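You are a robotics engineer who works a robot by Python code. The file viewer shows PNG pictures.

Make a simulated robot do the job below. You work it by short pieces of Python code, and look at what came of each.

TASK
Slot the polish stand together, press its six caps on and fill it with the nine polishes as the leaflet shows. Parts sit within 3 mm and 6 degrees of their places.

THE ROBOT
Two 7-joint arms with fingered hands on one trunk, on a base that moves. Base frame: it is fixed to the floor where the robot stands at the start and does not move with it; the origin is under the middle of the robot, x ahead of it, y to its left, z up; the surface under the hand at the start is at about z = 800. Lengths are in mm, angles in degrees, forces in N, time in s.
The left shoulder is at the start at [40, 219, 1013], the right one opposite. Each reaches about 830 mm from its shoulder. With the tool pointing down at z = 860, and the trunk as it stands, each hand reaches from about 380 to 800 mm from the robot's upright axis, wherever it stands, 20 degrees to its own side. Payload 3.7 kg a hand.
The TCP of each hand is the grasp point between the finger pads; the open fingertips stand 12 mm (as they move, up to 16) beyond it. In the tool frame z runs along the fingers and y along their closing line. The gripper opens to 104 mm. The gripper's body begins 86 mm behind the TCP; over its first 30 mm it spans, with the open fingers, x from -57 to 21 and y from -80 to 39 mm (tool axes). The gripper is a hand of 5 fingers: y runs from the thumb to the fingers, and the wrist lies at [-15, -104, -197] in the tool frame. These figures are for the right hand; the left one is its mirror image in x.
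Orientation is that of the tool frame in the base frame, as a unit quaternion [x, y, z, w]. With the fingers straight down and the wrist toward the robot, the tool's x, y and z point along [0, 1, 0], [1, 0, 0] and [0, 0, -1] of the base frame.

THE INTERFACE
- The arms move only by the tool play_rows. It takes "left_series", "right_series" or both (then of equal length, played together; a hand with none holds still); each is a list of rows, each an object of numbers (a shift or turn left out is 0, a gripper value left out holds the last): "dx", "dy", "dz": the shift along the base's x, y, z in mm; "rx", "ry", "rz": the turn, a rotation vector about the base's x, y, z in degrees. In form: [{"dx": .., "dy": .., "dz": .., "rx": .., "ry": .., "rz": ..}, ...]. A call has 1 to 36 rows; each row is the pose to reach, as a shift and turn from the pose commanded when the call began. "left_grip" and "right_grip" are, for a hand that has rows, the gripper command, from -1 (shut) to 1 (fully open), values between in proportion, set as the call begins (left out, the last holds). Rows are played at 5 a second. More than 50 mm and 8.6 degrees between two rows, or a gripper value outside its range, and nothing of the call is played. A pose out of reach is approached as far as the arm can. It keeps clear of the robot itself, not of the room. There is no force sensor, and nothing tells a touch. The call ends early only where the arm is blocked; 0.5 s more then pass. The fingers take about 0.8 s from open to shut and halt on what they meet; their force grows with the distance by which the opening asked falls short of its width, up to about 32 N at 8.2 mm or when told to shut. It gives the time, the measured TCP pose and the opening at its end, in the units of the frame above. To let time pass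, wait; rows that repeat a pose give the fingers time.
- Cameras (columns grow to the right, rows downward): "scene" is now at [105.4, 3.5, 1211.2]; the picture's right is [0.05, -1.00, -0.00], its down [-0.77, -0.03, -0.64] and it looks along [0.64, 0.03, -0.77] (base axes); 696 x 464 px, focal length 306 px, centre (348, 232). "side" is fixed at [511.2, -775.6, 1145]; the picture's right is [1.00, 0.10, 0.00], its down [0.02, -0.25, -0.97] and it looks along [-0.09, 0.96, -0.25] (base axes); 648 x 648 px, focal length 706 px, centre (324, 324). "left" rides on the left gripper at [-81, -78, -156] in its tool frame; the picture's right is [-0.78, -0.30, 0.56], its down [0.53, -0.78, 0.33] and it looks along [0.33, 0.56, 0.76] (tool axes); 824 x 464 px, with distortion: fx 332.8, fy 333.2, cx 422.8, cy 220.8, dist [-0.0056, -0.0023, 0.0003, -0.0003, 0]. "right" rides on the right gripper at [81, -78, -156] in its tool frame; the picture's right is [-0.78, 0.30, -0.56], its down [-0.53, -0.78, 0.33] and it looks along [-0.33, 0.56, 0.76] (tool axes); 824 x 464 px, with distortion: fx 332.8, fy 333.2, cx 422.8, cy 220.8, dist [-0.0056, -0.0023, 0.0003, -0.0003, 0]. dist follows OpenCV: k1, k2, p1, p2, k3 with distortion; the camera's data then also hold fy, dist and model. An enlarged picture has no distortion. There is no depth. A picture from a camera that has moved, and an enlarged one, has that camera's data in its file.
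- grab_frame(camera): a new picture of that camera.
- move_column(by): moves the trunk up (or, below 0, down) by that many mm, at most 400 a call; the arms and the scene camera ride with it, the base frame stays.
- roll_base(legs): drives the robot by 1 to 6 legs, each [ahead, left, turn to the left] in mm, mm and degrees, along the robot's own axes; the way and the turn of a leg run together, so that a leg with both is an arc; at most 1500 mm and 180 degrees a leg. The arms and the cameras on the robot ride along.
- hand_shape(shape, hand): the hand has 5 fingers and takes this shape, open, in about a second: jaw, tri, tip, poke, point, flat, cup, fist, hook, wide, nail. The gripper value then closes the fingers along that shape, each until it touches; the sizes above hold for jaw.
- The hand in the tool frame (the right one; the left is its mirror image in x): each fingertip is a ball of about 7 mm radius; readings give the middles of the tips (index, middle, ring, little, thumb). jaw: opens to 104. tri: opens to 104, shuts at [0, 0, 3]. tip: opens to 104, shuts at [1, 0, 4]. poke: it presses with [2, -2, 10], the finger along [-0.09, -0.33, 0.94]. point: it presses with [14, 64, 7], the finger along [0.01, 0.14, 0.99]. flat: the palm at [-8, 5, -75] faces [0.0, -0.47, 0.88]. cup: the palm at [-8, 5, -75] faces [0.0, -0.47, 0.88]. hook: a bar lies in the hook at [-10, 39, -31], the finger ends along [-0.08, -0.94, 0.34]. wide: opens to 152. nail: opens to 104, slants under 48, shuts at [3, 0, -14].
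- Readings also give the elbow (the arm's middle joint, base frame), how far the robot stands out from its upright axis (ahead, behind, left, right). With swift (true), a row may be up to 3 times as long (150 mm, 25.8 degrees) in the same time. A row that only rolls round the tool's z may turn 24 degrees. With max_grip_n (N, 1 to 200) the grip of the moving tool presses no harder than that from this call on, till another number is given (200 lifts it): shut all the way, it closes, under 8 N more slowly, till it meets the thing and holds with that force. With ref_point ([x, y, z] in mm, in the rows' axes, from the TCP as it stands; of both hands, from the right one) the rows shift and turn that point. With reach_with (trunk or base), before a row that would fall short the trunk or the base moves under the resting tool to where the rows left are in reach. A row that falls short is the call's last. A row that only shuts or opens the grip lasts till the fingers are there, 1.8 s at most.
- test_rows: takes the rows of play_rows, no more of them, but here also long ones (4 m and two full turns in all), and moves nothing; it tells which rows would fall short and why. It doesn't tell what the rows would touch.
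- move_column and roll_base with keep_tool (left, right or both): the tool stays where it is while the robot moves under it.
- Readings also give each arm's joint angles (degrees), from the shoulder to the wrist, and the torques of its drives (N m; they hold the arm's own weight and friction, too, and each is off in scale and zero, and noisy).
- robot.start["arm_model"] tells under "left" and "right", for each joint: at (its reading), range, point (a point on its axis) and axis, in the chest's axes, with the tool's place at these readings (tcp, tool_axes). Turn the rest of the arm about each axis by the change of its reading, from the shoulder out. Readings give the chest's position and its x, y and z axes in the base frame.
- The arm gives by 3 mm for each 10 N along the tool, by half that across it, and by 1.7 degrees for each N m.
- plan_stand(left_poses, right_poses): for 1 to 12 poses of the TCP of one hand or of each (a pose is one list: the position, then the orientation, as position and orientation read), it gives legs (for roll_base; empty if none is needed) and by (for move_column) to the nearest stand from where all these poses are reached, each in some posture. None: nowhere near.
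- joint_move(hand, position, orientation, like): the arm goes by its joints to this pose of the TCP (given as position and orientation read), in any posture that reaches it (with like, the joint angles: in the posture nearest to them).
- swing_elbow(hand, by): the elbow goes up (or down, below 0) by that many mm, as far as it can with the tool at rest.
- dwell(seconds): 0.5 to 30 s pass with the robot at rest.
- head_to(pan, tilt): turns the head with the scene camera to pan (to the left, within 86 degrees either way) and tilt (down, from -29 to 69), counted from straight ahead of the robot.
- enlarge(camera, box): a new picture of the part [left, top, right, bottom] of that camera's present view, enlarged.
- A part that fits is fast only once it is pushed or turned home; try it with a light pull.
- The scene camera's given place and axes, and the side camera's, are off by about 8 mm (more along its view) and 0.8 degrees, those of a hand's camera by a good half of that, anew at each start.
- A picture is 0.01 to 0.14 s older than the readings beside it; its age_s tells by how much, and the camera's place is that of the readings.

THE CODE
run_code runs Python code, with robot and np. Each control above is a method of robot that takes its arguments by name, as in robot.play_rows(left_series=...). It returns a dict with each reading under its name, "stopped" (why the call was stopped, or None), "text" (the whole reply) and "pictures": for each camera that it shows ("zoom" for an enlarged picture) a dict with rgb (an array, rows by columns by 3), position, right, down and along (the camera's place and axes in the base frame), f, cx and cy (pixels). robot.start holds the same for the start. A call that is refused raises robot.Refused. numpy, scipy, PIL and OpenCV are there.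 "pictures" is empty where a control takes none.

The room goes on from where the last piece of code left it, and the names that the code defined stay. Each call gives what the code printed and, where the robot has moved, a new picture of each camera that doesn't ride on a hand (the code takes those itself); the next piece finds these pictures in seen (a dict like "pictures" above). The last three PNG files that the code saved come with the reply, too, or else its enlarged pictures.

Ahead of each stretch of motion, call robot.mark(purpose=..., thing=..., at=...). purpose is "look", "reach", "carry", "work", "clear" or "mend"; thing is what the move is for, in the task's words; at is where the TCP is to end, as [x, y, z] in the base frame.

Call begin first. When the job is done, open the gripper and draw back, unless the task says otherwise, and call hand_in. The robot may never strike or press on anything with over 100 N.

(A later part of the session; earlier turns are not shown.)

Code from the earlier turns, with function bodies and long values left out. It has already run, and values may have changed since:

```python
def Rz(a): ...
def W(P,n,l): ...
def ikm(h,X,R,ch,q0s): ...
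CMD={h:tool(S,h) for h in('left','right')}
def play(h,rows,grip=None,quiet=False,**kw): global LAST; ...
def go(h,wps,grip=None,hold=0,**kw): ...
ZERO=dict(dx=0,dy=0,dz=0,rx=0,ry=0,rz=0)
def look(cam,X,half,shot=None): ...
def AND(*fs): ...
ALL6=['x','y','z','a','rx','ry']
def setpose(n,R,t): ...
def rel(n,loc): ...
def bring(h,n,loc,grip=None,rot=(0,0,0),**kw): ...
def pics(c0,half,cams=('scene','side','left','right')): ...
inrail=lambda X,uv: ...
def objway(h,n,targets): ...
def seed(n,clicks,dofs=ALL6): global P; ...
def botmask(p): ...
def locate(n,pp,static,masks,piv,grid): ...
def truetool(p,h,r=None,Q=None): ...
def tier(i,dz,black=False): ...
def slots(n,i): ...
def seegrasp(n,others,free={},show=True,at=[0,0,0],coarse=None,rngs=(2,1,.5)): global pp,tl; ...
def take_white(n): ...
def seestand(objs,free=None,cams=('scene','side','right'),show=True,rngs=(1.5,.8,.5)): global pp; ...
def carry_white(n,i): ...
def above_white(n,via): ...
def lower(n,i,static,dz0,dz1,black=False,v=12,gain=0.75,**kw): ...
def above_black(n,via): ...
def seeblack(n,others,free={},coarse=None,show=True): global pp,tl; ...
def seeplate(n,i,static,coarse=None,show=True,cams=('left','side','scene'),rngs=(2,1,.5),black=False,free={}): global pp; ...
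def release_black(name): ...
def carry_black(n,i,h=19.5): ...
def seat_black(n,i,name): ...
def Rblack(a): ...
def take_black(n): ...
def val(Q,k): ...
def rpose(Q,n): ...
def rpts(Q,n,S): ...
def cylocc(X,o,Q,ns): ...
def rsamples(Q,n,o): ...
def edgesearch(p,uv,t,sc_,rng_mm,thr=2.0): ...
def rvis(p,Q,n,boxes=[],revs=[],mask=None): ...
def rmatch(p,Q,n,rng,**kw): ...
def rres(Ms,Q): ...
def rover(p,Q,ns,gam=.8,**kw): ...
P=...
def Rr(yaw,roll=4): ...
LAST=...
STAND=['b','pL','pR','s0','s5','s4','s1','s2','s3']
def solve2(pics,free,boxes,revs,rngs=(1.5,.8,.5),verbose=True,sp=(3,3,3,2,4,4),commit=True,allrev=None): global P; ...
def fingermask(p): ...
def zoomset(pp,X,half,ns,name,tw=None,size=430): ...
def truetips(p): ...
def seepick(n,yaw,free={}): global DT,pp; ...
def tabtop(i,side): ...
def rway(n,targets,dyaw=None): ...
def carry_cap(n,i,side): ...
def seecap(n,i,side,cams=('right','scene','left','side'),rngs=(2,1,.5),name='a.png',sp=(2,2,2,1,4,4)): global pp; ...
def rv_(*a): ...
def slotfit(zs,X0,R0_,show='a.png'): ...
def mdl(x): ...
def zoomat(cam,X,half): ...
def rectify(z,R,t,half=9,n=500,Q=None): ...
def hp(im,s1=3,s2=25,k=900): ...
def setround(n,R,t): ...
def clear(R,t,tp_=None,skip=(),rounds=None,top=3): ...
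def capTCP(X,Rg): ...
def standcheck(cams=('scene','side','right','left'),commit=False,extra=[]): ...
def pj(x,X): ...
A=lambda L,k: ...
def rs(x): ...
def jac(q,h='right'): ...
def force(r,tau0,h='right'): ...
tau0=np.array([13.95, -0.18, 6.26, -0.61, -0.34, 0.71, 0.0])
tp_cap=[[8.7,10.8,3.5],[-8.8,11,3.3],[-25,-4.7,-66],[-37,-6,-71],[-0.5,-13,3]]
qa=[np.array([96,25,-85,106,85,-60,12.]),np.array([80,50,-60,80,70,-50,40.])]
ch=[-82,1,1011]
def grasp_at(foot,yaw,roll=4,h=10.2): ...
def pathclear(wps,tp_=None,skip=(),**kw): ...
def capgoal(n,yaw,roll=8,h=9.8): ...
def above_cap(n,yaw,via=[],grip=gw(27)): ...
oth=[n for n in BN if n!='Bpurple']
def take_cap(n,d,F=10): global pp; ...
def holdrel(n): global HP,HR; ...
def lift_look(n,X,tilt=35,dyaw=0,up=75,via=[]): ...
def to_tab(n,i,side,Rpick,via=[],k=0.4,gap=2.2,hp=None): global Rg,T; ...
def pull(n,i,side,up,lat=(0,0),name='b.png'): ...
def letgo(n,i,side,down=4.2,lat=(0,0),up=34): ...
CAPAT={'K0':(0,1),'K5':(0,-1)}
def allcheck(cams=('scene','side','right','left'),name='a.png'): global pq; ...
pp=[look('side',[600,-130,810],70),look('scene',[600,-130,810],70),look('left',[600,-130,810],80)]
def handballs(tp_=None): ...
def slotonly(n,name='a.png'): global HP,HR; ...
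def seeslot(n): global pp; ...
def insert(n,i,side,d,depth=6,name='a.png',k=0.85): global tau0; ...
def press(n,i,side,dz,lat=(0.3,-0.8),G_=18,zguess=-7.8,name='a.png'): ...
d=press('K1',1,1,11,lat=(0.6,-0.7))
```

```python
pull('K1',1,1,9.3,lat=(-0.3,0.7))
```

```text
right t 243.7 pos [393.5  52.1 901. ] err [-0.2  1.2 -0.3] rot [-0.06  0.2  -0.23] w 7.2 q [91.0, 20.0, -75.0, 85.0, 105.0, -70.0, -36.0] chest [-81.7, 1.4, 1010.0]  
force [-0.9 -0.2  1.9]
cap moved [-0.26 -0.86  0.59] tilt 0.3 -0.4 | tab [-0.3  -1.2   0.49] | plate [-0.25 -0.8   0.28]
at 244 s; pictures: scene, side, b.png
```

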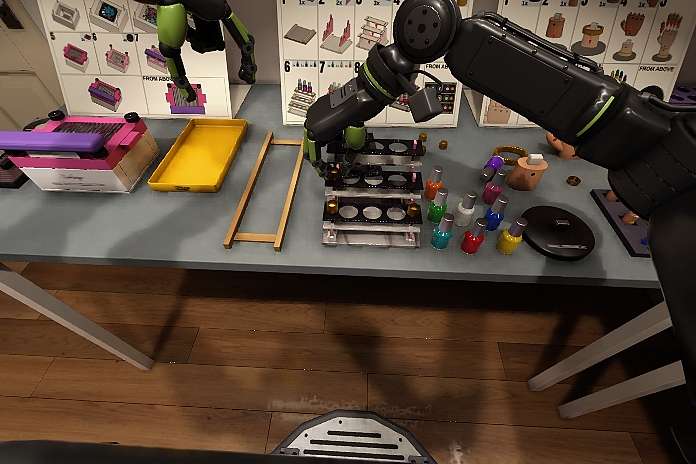

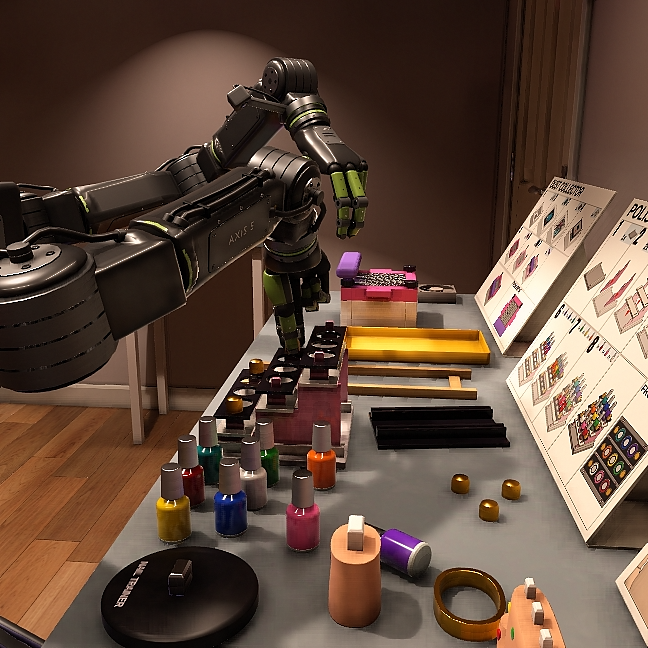

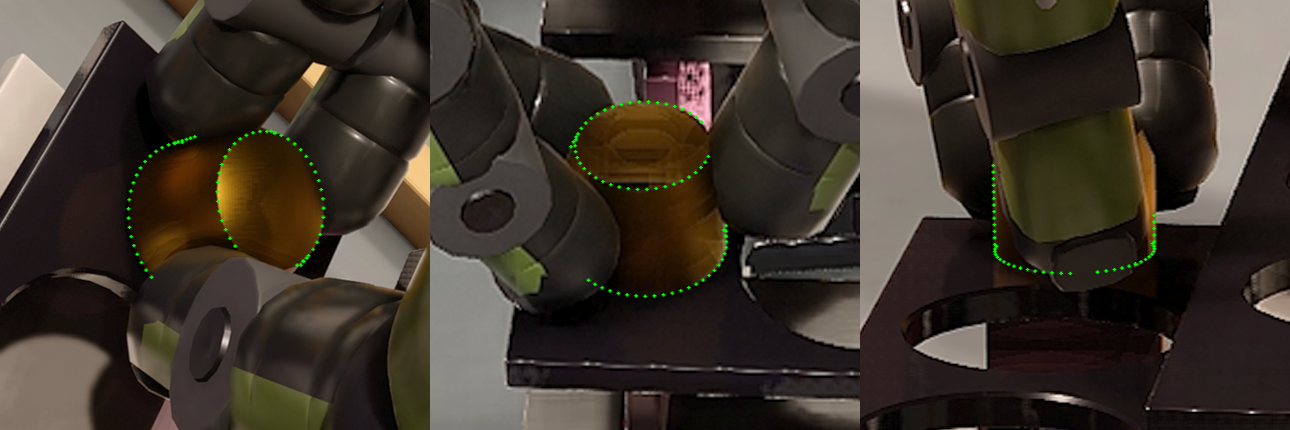

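```python
def pull2(n,i,side,up,lat=(0,0),guess=2.0):
    t=CMD['right'][1].copy(); robot.mark(purpose='work',thing='check the gold cap with a light pull',at=(t+[0,0,up]).tolist())
    go('right',[(t+[lat[0],lat[1],up],None)],v=15,nmin=2); print('force',force(LAST,tau0)[0].round(1))
    seepull(n,i,side,guess)
def seepull(n,i,side,guess=2.0,name='b.png'):
    global P
    sav=dict(P); T=tabtop(i,side); c=T+[0,0,8]; pn='pL' if side>0 else 'pR'; sn=['s1','s2','s3'][i]
    P[n+'z']+=guess; P[pn+'z']+=guess/2
    for s_ in('s0','s1','s2','s3','s4','s5'): P[s_+'z']+=guess/4; P[s_+'rx']+=side*np.degrees(guess/2/128)
    pq=[look('right',c+[10,-side*15,-8],70),look('scene',W(P,'b',[0,0,60]),115),look('side',W(P,'b',[0,0,60]),115)]
    Q=solve2(pq,{n:['x','y','z','rx','ry'],'pL':ALL6,'pR':ALL6,'s1':ALL6,'s2':ALL6,'s3':ALL6,'s0':ALL6,'s5':ALL6,'s4':ALL6},STAND,[],rngs=(2,1.2,.6),verbose=False,sp=(2,2,2,1,2,2))
    zoomset(pq,rpose(P,n)[1]+[0,0,4],24,[n],name); P=sav; loc=[0,side*64,0]
    print('cap moved',(rpose(Q,n)[1]-rpose(P,n)[1]).round(2),'tilt',round(Q[n+'rx'],1),round(Q[n+'ry'],1),'| tab',(W(Q,pn,[(i-1)*46,0,56+30*i])-T).round(2),'| plates',[round((W(Q,s_,loc)-W(P,s_,loc))[2],2) for s_ in('s1','s2','s3')])
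pull2('K1',1,1,1.8,lat=(0.1,0.5))
```

```text
right t 244.3 pos [394.3  50.8 902. ] err [ 0.5 -0.6 -1.1] rot [-0.06  0.2  -0.23] w 7.7 q [91.0, 20.0, -74.0, 85.0, 105.0, -70.0, -36.0] chest [-81.7, 1.4, 1010.1]  
force [-0.9 -0.1  1.8]
cap moved [ 0.04 -0.91  2.31] tilt 0.3 -0.7 | tab [ 0.04 -1.16  2.19] | plates [np.float64(2.15), np.float64(1.96), np.float64(2.29)]
at 244 s; pictures: scene, side, b.png
```

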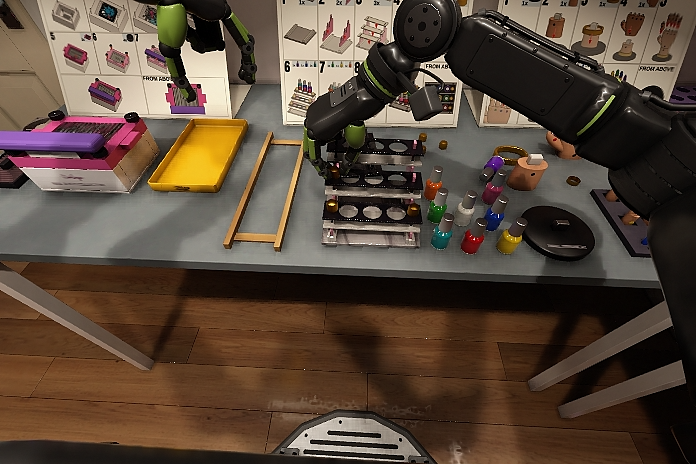

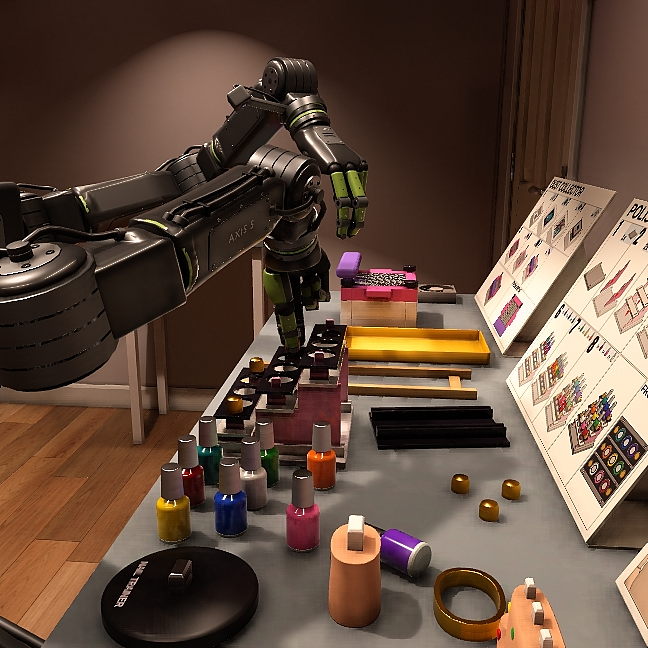

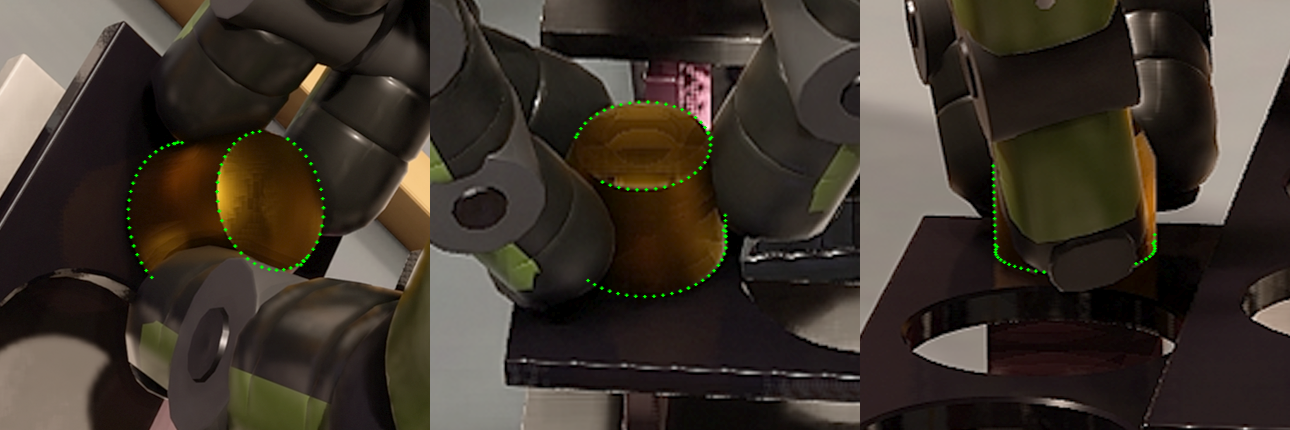

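```python
CAPAT['K1']=(1,1)
letgo('K1',1,1,down=3.8,lat=(0,0.6),up=40)
allcheck(name='c.png')
for y_,r_ in((75,8),(78,10),(80,10)):
    g,R=capgoal('K2',y_,r_); print(y_,r_,ikm('right',g,R,ch,qa)[0],ikm('right',g+[0,0,130],R,ch,qa)[0])
```

```text
right t 245.4 pos [392.6  51.7 900.5] err [-1.2 -0.3  1.2] rot [-0.18  0.08 -0.12] w 7.7 q [91.0, 19.0, -75.0, 85.0, 105.0, -70.0, -36.0] chest [-81.8, 1.3, 1010.1]  
force [-0.7  0.4  0.2]
right t 247.7 pos [392.4  51.4 938.9] err [ 0.6 -0.6 -0.4] rot [-0.06  0.09 -0.23] w 24.5 q [94.0, 18.0, -73.0, 83.0, 107.0, -73.0, -35.0] chest [-81.2, 1.8, 1012.2]  
pL off (base axes) [ 0.96 -0.21 -0.06] rot [-0.07 -0.04 -0.35]
pR off (base axes) [ 0.8  -0.15 -0.06] rot [-0.04  0.01 -0.15]
s1 off (base axes) [ 0.55  0.17 -0.15] rot [-0.02  0.08 -0.09]
s2 off (base axes) [ 0.88 -0.14 -0.18] rot [-0.07  0.31 -0.38]
s3 off (base axes) [ 1.03 -0.21 -0.07] rot [-0.   -0.   -0.26]
K0 [ 0.19  0.07 -7.62] z 857.61 tilt 0.2 -0.2
K5 [-0.01 -0.04 -8.79] z 856.48 tilt 0.3 -0.2
K1 [ 0.    0.02 -8.81] z 886.45 tilt 0.3 -0.1
75 8 35.463849534306114 22.6243541196889
78 10 36.63445879803847 24.682308631214507
80 10 34.089319308270646 20.3551915648893
at 248 s; pictures: scene, side, c.png
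```

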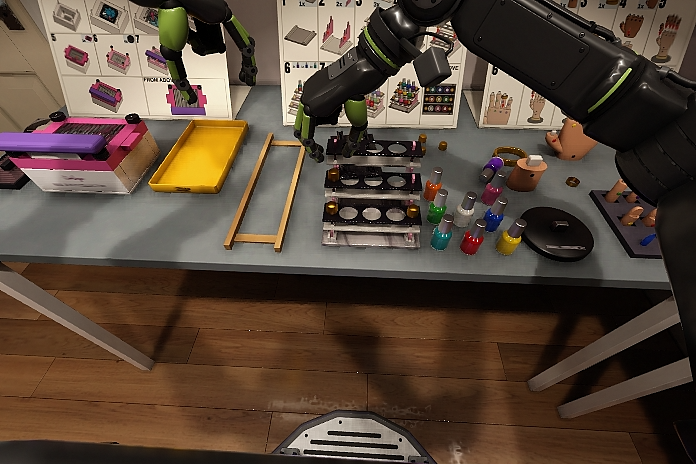

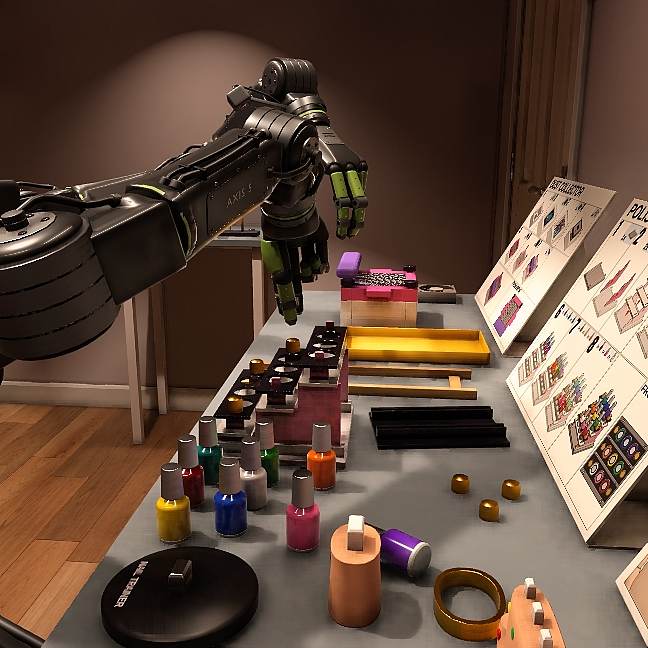

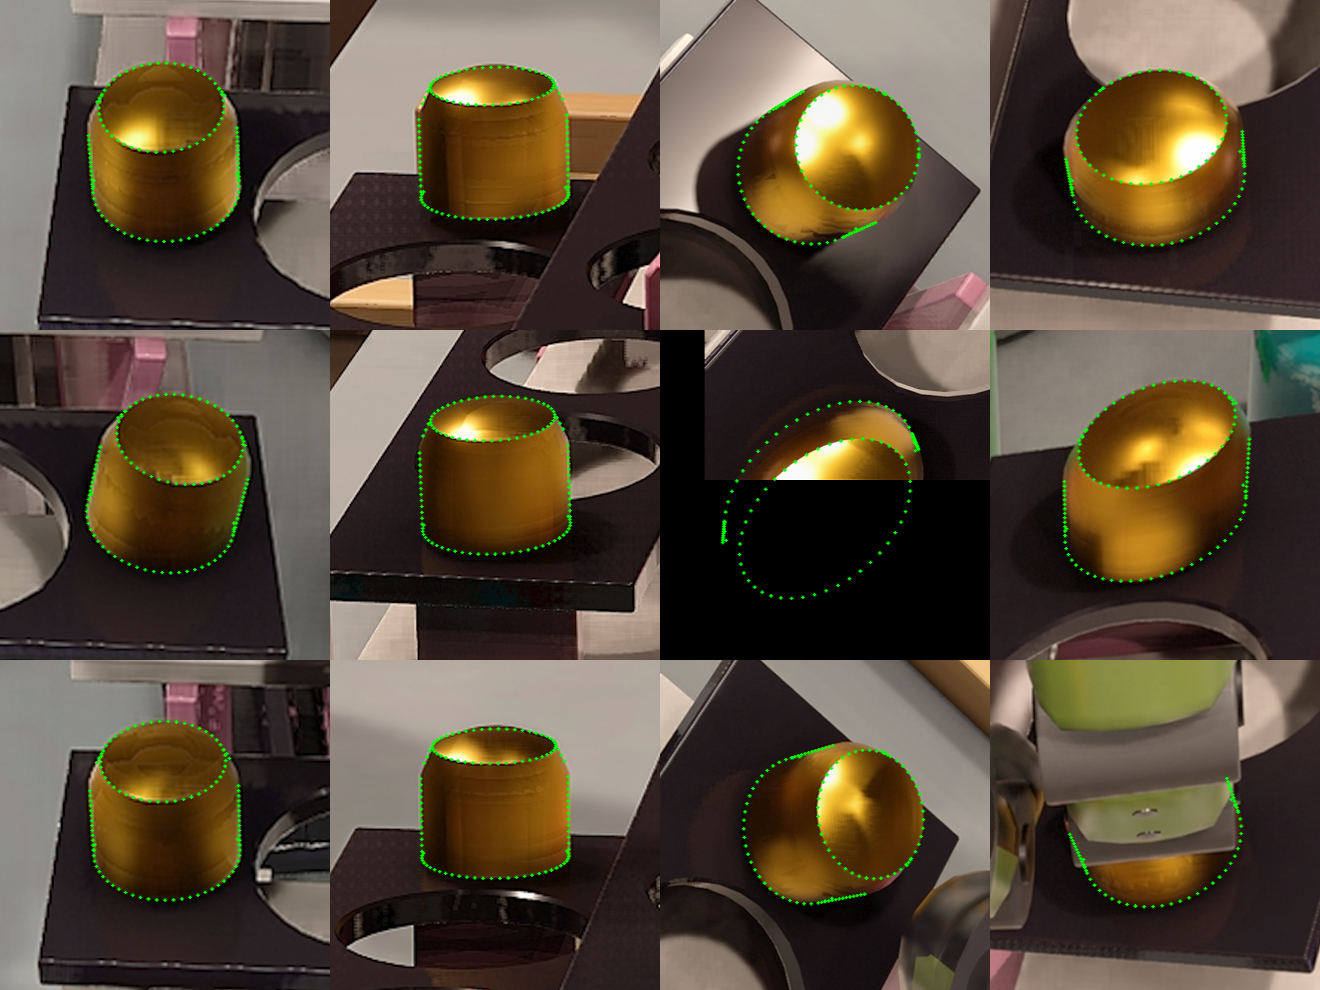

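```python
c0=rpose(P,'K0')[1]
for y_ in(80,90,98,105):
    for r_ in(8,12):
        g,R=grasp_at(c0-[0,0,2.5],y_,r_,10.3)
        hb=handballs(tp_cap); 
        print(y_,r_,[x for x in clear(R,g,tp_cap,skip=['K0'],top=6)][:5])
print(LAST['right_fingertips'])
```

```text
80 8 [(1.4, 'pL', 12), (1.7, 's1', 0), (6.1, 'K1', 43), (7.4, 's5', 12), (7.8, 's2', 18)]
80 12 [(1.1, 's1', 0), (1.5, 'pL', 12), (7.6, 's5', 12), (9.0, 'K1', 43), (9.1, 's2', 18)]
90 8 [(1.3, 'pL', 0), (1.7, 's1', 0), (6.1, 'K1', 43), (9.0, 's5', 12), (11.3, 's2', 16)]
90 12 [(1.1, 's1', 0), (1.3, 'pL', 0), (9.0, 'K1', 43), (9.2, 's5', 12), (12.1, 's2', 15)]
98 8 [(0.9, 'pL', 0), (1.7, 's1', 0), (6.1, 'K1', 42), (10.4, 's5', 12), (13.6, 's2', 15)]
98 12 [(0.8, 'pL', 0), (1.1, 's1', 0), (9.0, 'K1', 42), (10.6, 's5', 12), (14.3, 's2', 15)]
105 8 [(0.6, 'pL', 0), (1.7, 's1', 0), (6.0, 'K1', 39), (11.8, 's5', 12), (12.1, 's2', 30)]
105 12 [(0.5, 'pL', 0), (1.1, 's1', 0), (9.0, 'K1', 42), (12.0, 's5', 12), (13.2, 's2', 30)]
[[8.8, 20.1, 3.8], [-9.7, 20.7, 4.0], [-24.7, -7.2, -54.4], [-37.5, -9.7, -61.9], [-0.2, -20.4, 2.8]]
at 248 s; pictures: none, as the robot has not moved
```

```python
t=CMD['right'][1].copy(); g=c0+[0.6,-1.0,14.3]
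wp=[([g[0]+2,g[1],t[2]-8],None),(g+[0,0,25],None),(g,None)]
print(pathclear(wp,skip=['K0'],v=90,blend=15))
robot.mark(purpose='mend',thing='first gold cap, not quite home',at=g.tolist())
go('right',wp,v=90,blend=15)
d=seecap('K0',0,1,cams=('right','scene','side'),rngs=(1,.5),name=None)
R_,t_,tw=truetips(pp[0]); print(((tw-rpose(P,'K0')[1])@Rz(98)).round(1)); zoomset(pp,c0+[0,0,8],28,['K0'],'a.png',tw)
```

```text
(5.3, 's1', 24, 7, 8, array([348.,  52., 872.]))
right t 249.6 pos [349.   52.5 872. ] err [0.8 0.9 0.1] rot [-0.18  0.19 -0.12] w 24.5 q [87.0, 23.0, -76.0, 98.0, 99.0, -65.0, -27.0] chest [-81.2, 0.7, 1015.1]  
fit {'K0x': (347.82, 0.14), 'K0y': (52.57, 0.16), 'K0z': (857.51, 0.18), 'K0rx': (0.03, 0.87), 'K0ry': (-0.31, 0.88)}
   [('right', 'st', 156, 0.2), ('scene', 'st', 569, 0.13), ('side', 'st', 399, 0.1), ('right', 'K0', 54, 0.26), ('scene', 'K0', 110, 0.08), ('side', 'K0', 40, 0.11)]
cap foot from tab top [ 0.43  0.01 -7.72] tilt 0.0 -0.3
true-cmd [0.48 1.25 0.21] [-0.18  0.2  -0.11]
[[ 20.4   7.4  10.3]
 [ 20.9 -11.   12.3]
 [-20.1  -1.4  11.4]]
at 250 s; pictures: scene, side, a.png
```

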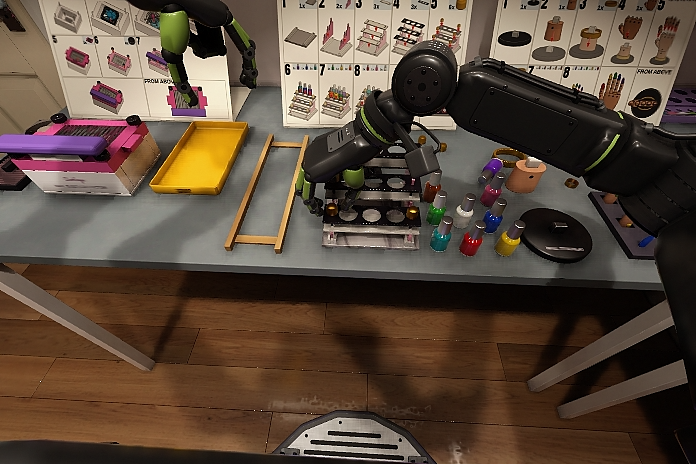

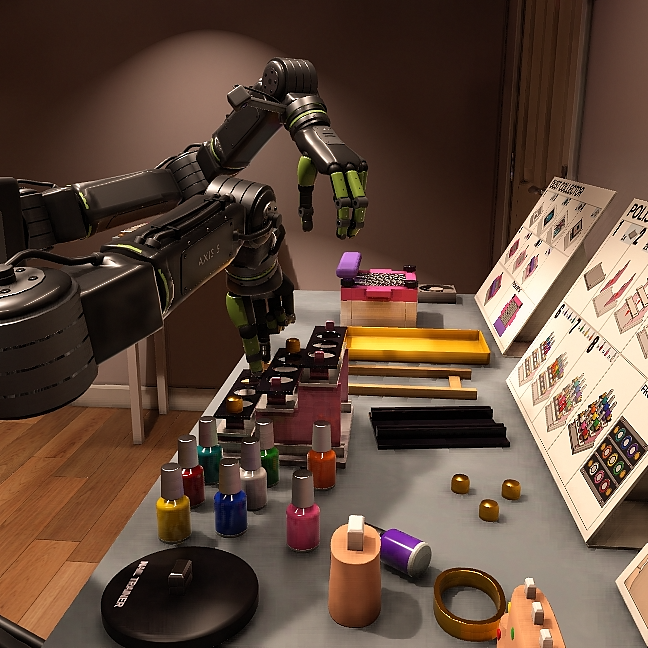

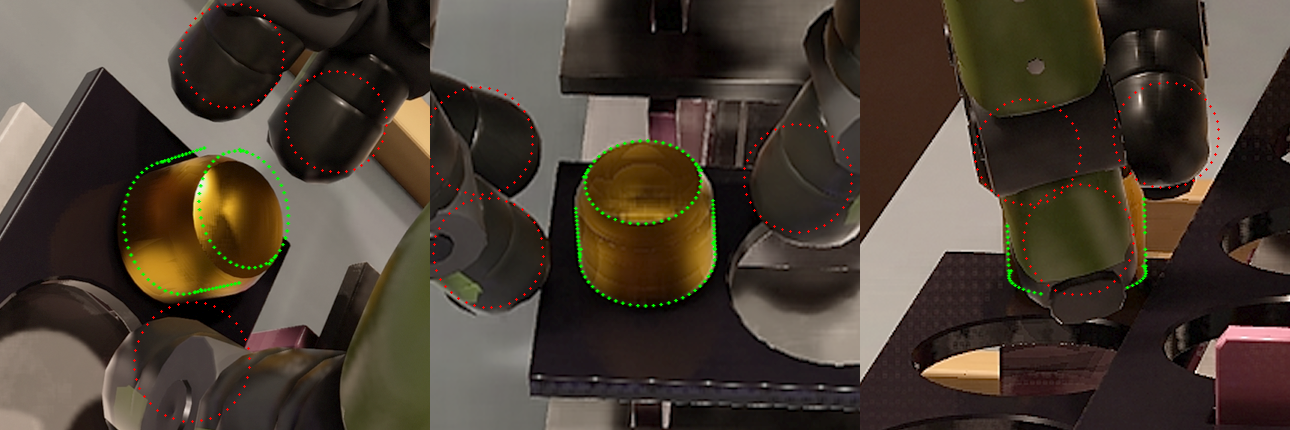

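```python
tau0=np.array(LAST['right_joint torques'])
play('right',[dict(ZERO,dx=-0.4,dy=-0.1,dz=-0.4)]*2,grip=-1,max_grip_n=18); print(LAST['right_fingertips'],force(LAST,tau0)[0].round(1))
t=CMD['right'][1].copy(); T=tabtop(0,1)
go('right',[(t+[0.4,-0.8,-8],None)],v=15); print('force',force(LAST,tau0)[0].round(1),LAST['right_fingertips'])
setround('K0',np.eye(3),T+[0,0,-8.2])
d=seecap('K0',0,1,cams=('right','scene','side'),rngs=(2.5,1.5,1,.5))
```

```text
right t 251.3 pos [346.9  52.3 871. ] err [-0.9  0.8 -0.5] rot [ 0.04  0.21 -0.11] w 9.7 q [87.0, 23.0, -76.0, 98.0, 99.0, -65.0, -27.0] chest [-81.2, 0.7, 1015.1]  
[[9.6, 12.2, 3.6], [-10.2, 10.8, 3.6], [-24.8, -6.8, -62.7], [-36.1, -7.2, -68.9], [-0.5, -11.0, 2.2]] [-0.3 -0.8  1.3]
right t 252.5 pos [347.2  51.9 869.9] err [-1.   1.2  6.4] rot [ 0.43 -0.34 -0.21] w 9.7 q [86.0, 24.0, -76.0, 98.0, 99.0, -64.0, -28.0] chest [-81.2, 0.8, 1014.2]  
force [ -0.2  -0.4 -11.5] [[7.8, 12.3, 3.4], [-9.2, 11.4, 3.0], [-25.1, -4.4, -66.0], [-37.1, -5.9, -70.1], [0.5, -11.8, 3.4]]
fit {'K0x': (347.26, 0.14), 'K0y': (53.17, 0.25), 'K0z': (857.75, 0.16), 'K0rx': (-1.97, 1.09), 'K0ry': (0.12, 0.71)}
   [('right', 'st', 201, 0.15), ('scene', 'st', 535, 0.18), ('side', 'st', 360, 0.3), ('right', 'K0', 58, 0.04), ('scene', 'K0', 54, 0.06), ('side', 'K0', 41, 0.05)]
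cap foot from tab top [-0.13  0.62 -7.48] tilt -2.0 0.1
at 253 s; pictures: scene, side, a.png
```

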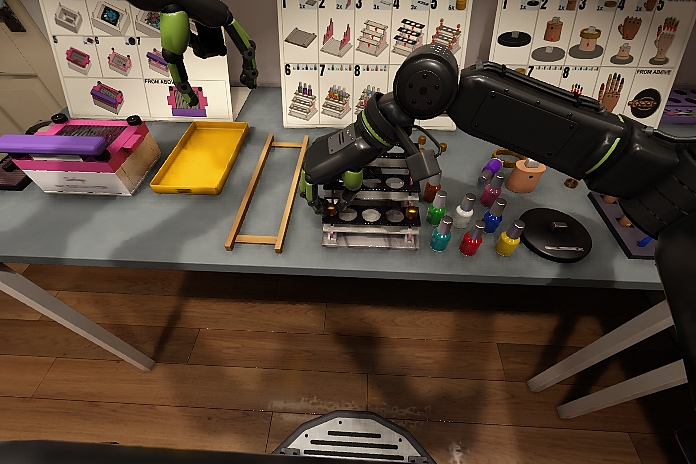

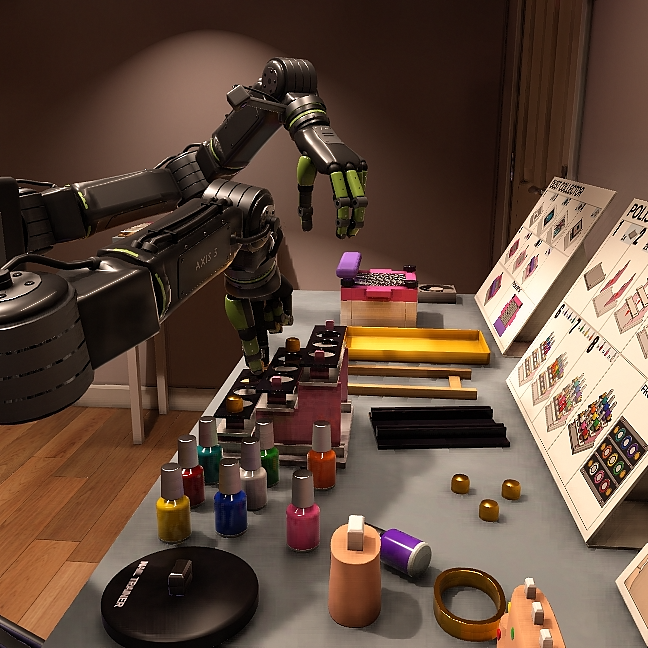

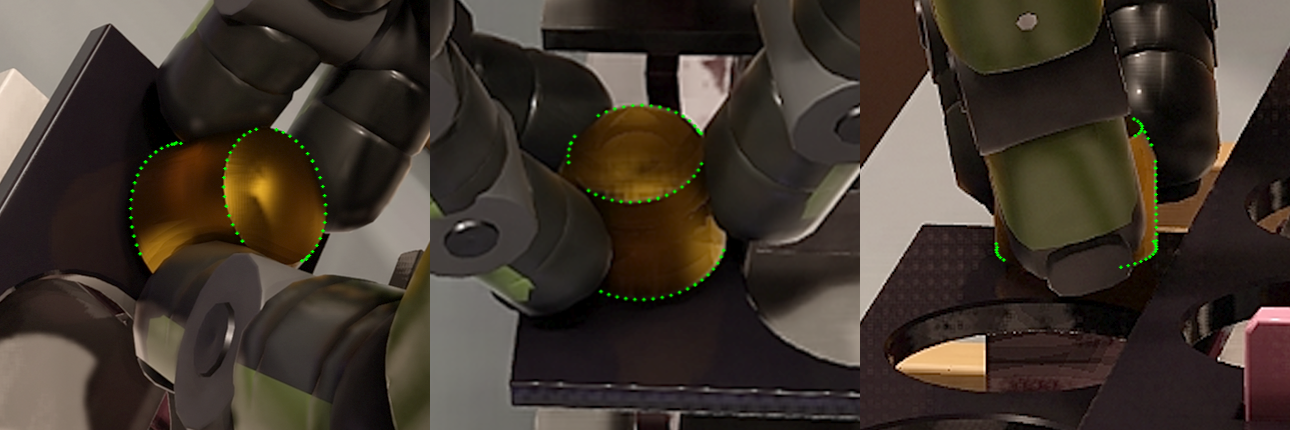

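```python
def twist(a,lat=(0,0,0)):
    Rc,tc=CMD['right']; c=rpose(P,'K0')[1]; D=Rz(a); go('right',[(c+D@(tc-c)+lat,D@Rc)],v=10,w=12,nmin=3); print('force',force(LAST,tau0)[0].round(1),LAST['right_fingertips'])
def seeall(n,i,side,name='a.png'):
    global P
    sav=dict(P); T=tabtop(i,side); c=T+[0,0,8]; pn='pL' if side>0 else 'pR'
    pq=[look('right',c+[10,-side*15,-8],70),look('scene',W(P,'b',[0,0,60]),115),look('side',W(P,'b',[0,0,60]),115),look('left',W(P,'b',[0,0,60]),115)]
    fr={k:['x','y','z','rx','ry'] for k in CAPAT}; fr.update({k:ALL6 for k in STAND if k!='b'}); fr['b']=['x','y','a']
    Q=solve2(pq,fr,STAND,oth,rngs=(2.5,1.5,1,.6),verbose=False,sp=(2,2,2,1,2,2))
    zoomset(pq[:3],rpose(P,n)[1]+[0,0,4],24,[n],name); P=sav
    for k in('b','pL','pR','s1','s3'): print(k,[round(Q.get(k+s,0)-P.get(k+s,0),2) for s in ALL6])
    for k,(i_,s_) in CAPAT.items(): print(k,(rpose(Q,k)[1]-W(Q,'pL' if s_>0 else 'pR',[(i_-1)*46,0,56+30*i_])).round(2),'z',round(Q[k+'z'],2),'tilt',round(Q[k+'rx'],1),round(Q[k+'ry'],1))
twist(5,(0,-0.7,0)); seeall('K0',0,1)
```

```text
right t 253.9 pos [347.6  51.3 871.7] err [-0.8  1.2  8.2] rot [ 0.22  0.02 -0.14] w 9.8 q [86.0, 23.0, -75.0, 96.0, 102.0, -67.0, -35.0] chest [-81.5, 0.7, 1014.2]  
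force [  0.6  -0.4 -11.4] [[9.2, 12.0, 4.3], [-9.5, 11.4, 3.0], [-25.1, -4.4, -66.0], [-37.1, -5.9, -70.1], [0.8, -10.9, 2.2]]
b [0.45, -0.07, 0, -0.07, 0, 0]
pL [-0.48, -0.48, 0.14, 0.16, -1.33, 0.03]
pR [0.09, -0.07, 0.13, 0.05, -0.68, -0.06]
s1 [-0.11, 0.28, 0.07, 0.11, -0.03, 0.16]
s3 [-0.25, 1.79, 0.2, 0.22, 0.04, 0.17]
K0 [ 0.3  -0.27 -7.67] z 857.7 tilt -1.7 -0.0
K5 [-0.01 -0.13 -8.74] z 856.61 tilt -0.5 -0.3
K1 [ 0.47 -3.14 -7.75] z 887.62 tilt -0.1 -0.1
at 254 s; pictures: scene, side, a.png
```

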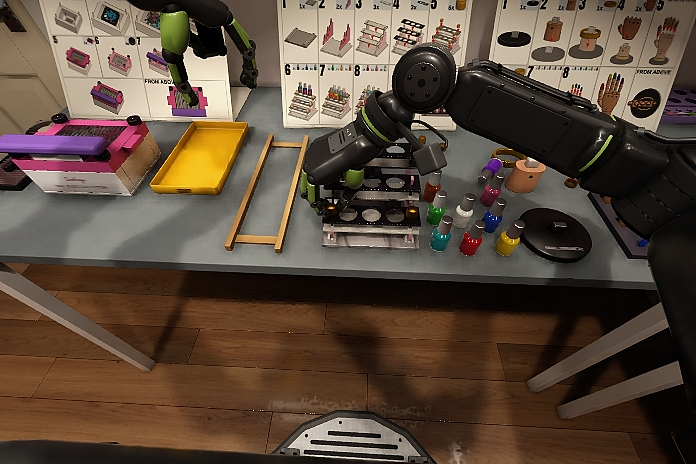

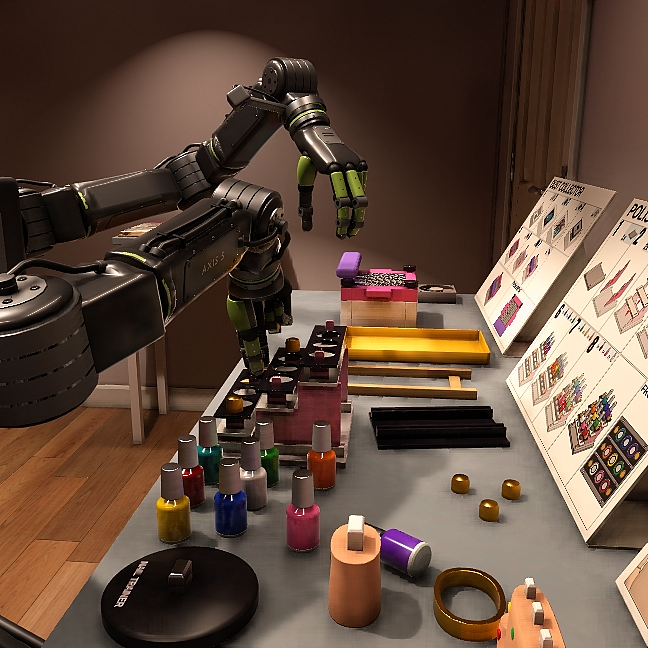

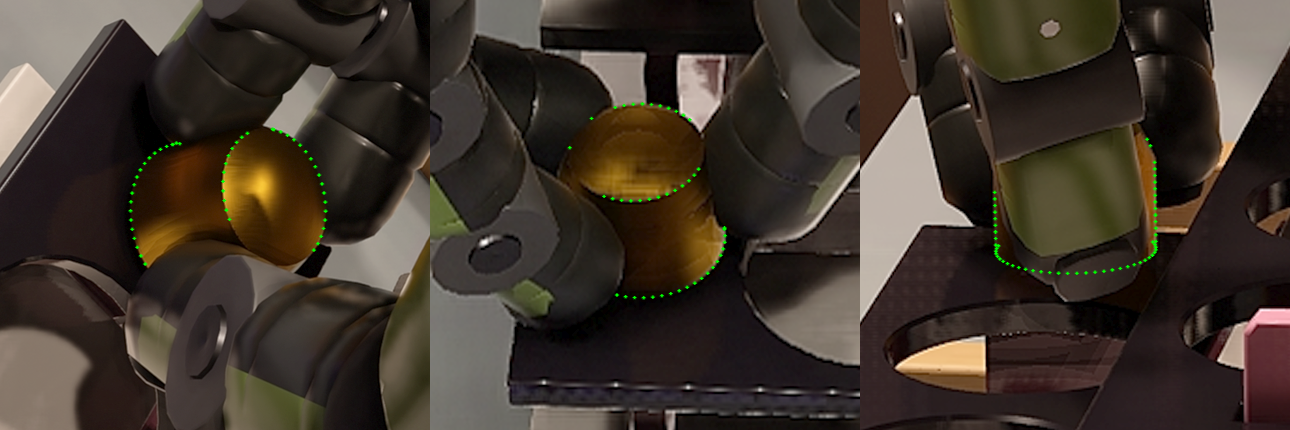

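```python
twist(-13,(0,-0.3,0)); 
P['K1y']+=1; seeall('K0',0,1); P['K1y']-=1
```

```text
right t 255.8 pos [346.5  50.8 869.9] err [-1.2  1.2  6.4] rot [0.19 0.21 0.09] w 9.5 q [89.0, 25.0, -79.0, 102.0, 94.0, -62.0, -16.0] chest [-83.1, 1.4, 1011.8]  
force [  1.8  -0.4 -10. ] [[9.0, 11.2, 2.7], [-10.2, 12.2, 2.7], [-25.1, -4.4, -66.0], [-37.1, -5.9, -70.1], [-2.0, -10.5, 1.9]]
b [0.5, -0.07, 0, 0.01, 0, 0]
pL [-0.04, 0.29, 0.34, 0.1, -0.03, -0.08]
pR [0.01, 0.26, -0.11, 0.28, -0.73, -0.03]
s1 [0.05, 0.55, 0.01, 0.02, -0.07, 0.4]
s3 [-0.12, 2.21, 0.03, 0.07, 0.05, 0.31]
K0 [ 0.28  0.55 -7.9 ] z 857.61 tilt -1.7 -0.1
K5 [ 0.04 -0.06 -8.67] z 856.46 tilt -0.3 -0.3
K1 [ 0.05  0.96 -8.96] z 886.65 tilt -0.2 0.0
at 256 s; pictures: scene, side, a.png
```

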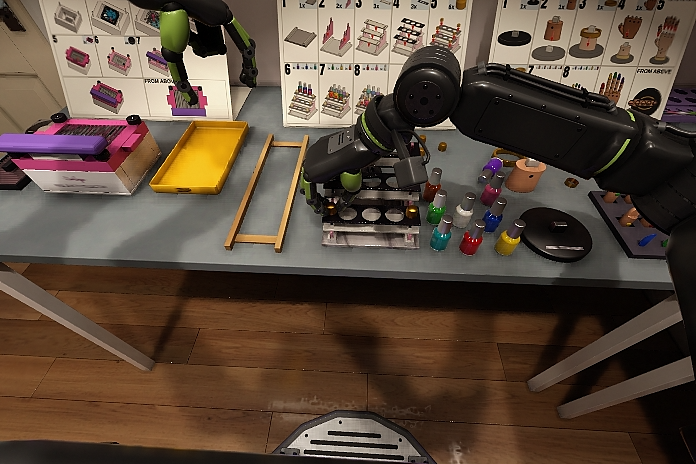

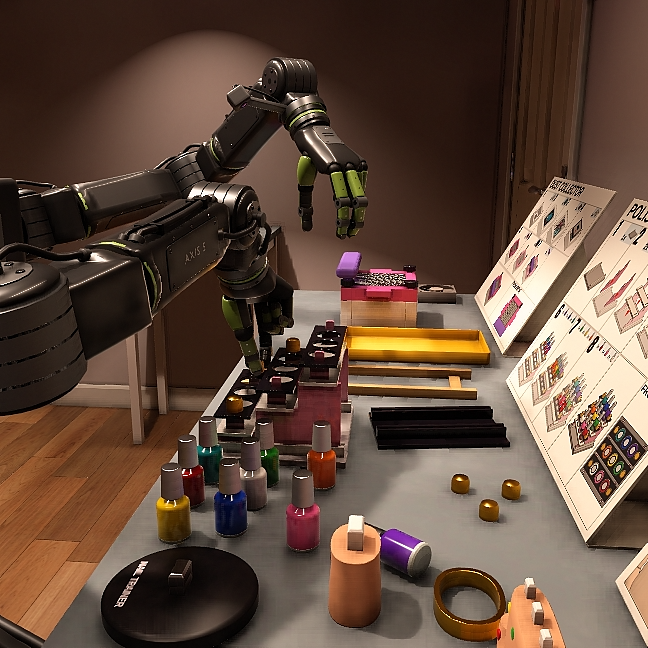

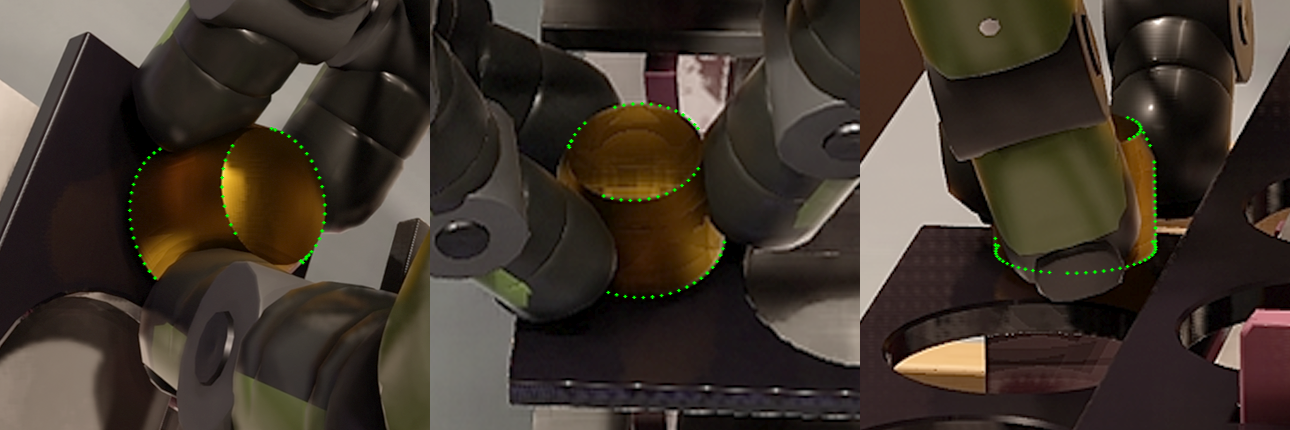

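```python
setround('K0',np.eye(3),tabtop(0,1)+[0.2,0,-7.6])
Rc,tc=CMD['right']; c=rpose(P,'K0')[1]; D=Rz(7)
robot.mark(purpose='work',thing='check the gold cap with a light pull',at=(tc+[0,0,11]).tolist())
go('right',[(c+D@(tc-c)+[-0.2,1.3,11.3],D@Rc)],v=15,w=12,max_grip_n=12,grip=-1); print('force',force(LAST,tau0)[0].round(1),LAST['right_fingertips'])
seepull('K0',0,1,2.0)
```

```text
right t 257.3 pos [347.7  51.1 874.6] err [-0.1  0.1 -0.2] rot [ 0.01 -0.01 -0.15] w 8.7 q [88.0, 24.0, -77.0, 99.0, 99.0, -64.0, -26.0] chest [-81.7, 0.8, 1014.5]  
force [-1.5 -0.7  2.7] [[8.6, 12.5, 3.6], [-8.0, 11.4, 3.7], [-25.1, -4.4, -66.0], [-37.1, -5.9, -70.1], [-0.2, -12.0, 2.3]]
cap moved [-0.28  0.27  2.05] tilt -1.0 0.5 | tab [-0.3   0.17  1.82] | plates [np.float64(1.97), np.float64(1.91), np.float64(1.41)]
at 257 s; pictures: scene, side, b.png
```

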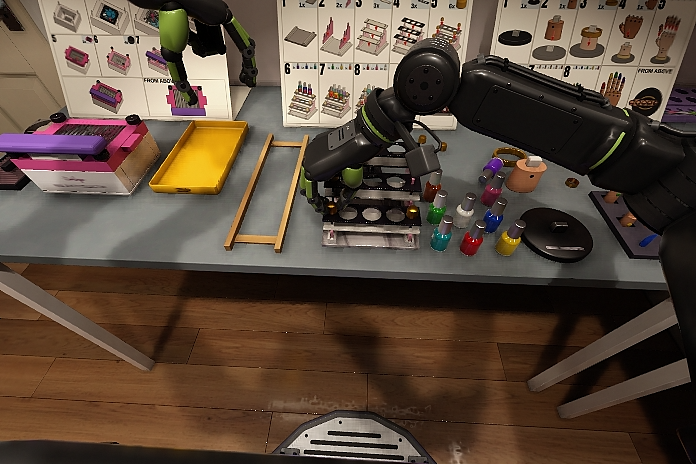

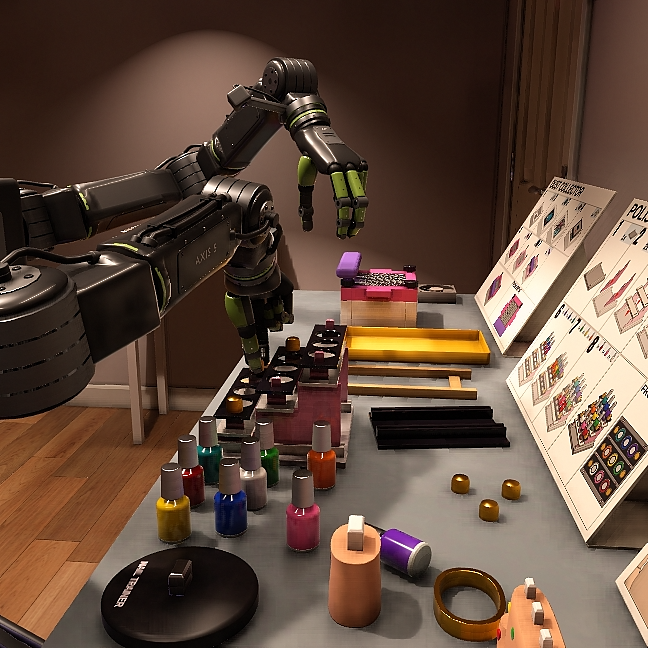

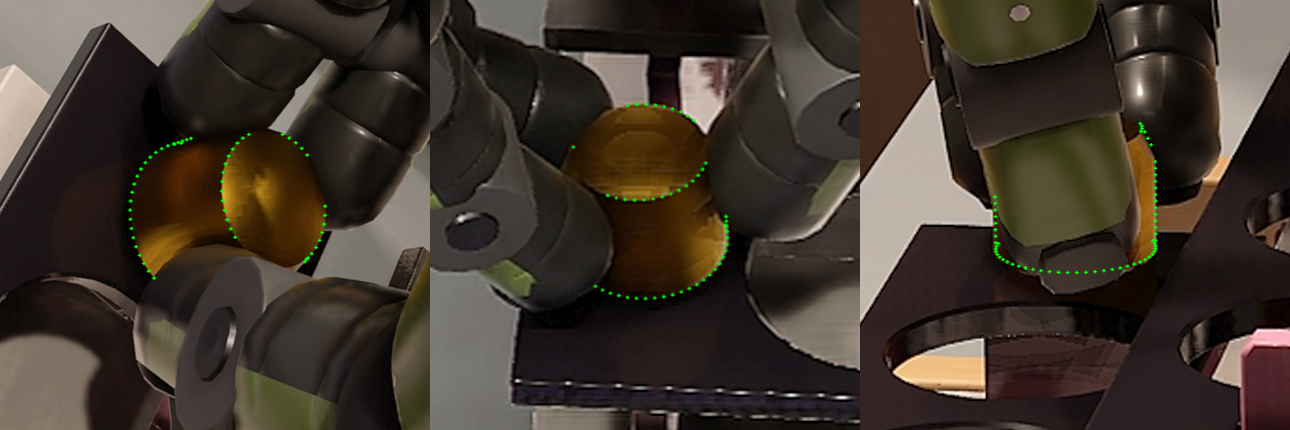

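```python
letgo('K0',0,1,down=3.8,lat=(0,0),up=36); setround('K0',np.eye(3),tabtop(0,1)+[0.2,0,-7.6])
allcheck(name='c.png')
t=CMD['right'][1].copy(); R8=Rr(76,8)
above_cap('K2',76,via=[(t+[0,-3,58],None),([520,-100,962],R8)])
seepick('K2',76)
```

```text
right t 258.1 pos [347.7  51.1 871.4] err [-0.1  0.1  0.4] rot [ 0.01 -0.01 -0.15] w 8.7 q [88.0, 24.0, -77.0, 99.0, 99.0, -64.0, -26.0] chest [-81.9, 0.8, 1014.5]  
force [-0.9  0.2  0.4]
right t 260.2 pos [345.3  51.  907.9] err [-0.5  0.   0.9] rot [ 0.01 -0.01 -0.15] w 25.2 q [92.0, 24.0, -76.0, 98.0, 103.0, -66.0, -25.0] chest [-82.3, 1.5, 1011.2]  
pL off (base axes) [ 0.09 -0.56 -0.13] rot [-0.42 -0.07 -0.18]
pR off (base axes) [ 0.45 -0.22 -0.09] rot [ 0.19 -0.04 -0.18]
s1 off (base axes) [-0.   -0.26 -0.16] rot [-0.06  0.29  0.1 ]
s2 off (base axes) [ 0.22 -0.22 -0.11] rot [-0.05  0.34 -0.23]
s3 off (base axes) [ 0.32 -0.13 -0.13] rot [-0.03  0.28  0.01]
K0 [ 0.19 -0.08 -7.52] z 857.62 tilt 0.1 -0.0
K5 [ 0.08 -0.07 -8.73] z 856.48 tilt 0.5 -0.4
K1 [ 0.08 -0.19 -8.75] z 886.44 tilt 0.0 -0.4
clear (24.3, 'K4', 24, 14, 15, array([ 586., -125.,  825.]))
right t 263.7 pos [ 586.6 -124.6  825.2] err [ 0.5  0.2 -0.2] rot [-0.06  0.03  0.06] w 25.2 q [86.0, 18.0, -74.0, 37.0, 104.0, -71.0, -64.0] chest [-81.4, 0.3, 1012.8]  
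fit {}
   [('right', 'st', 201, 0.05), ('side', 'st', 237, 0.07), ('scene', 'st', 228, 0.08)]
true-cmd [0.12 1.04 0.8 ] [-0.03  0.01  0.09]
tips from cap foot [[20.1, 8.4, 21.5], [20.0, -7.7, 23.3], [-20.6, -0.1, 23.0]]
at 264 s; pictures: scene, side, c.png, a.png
```

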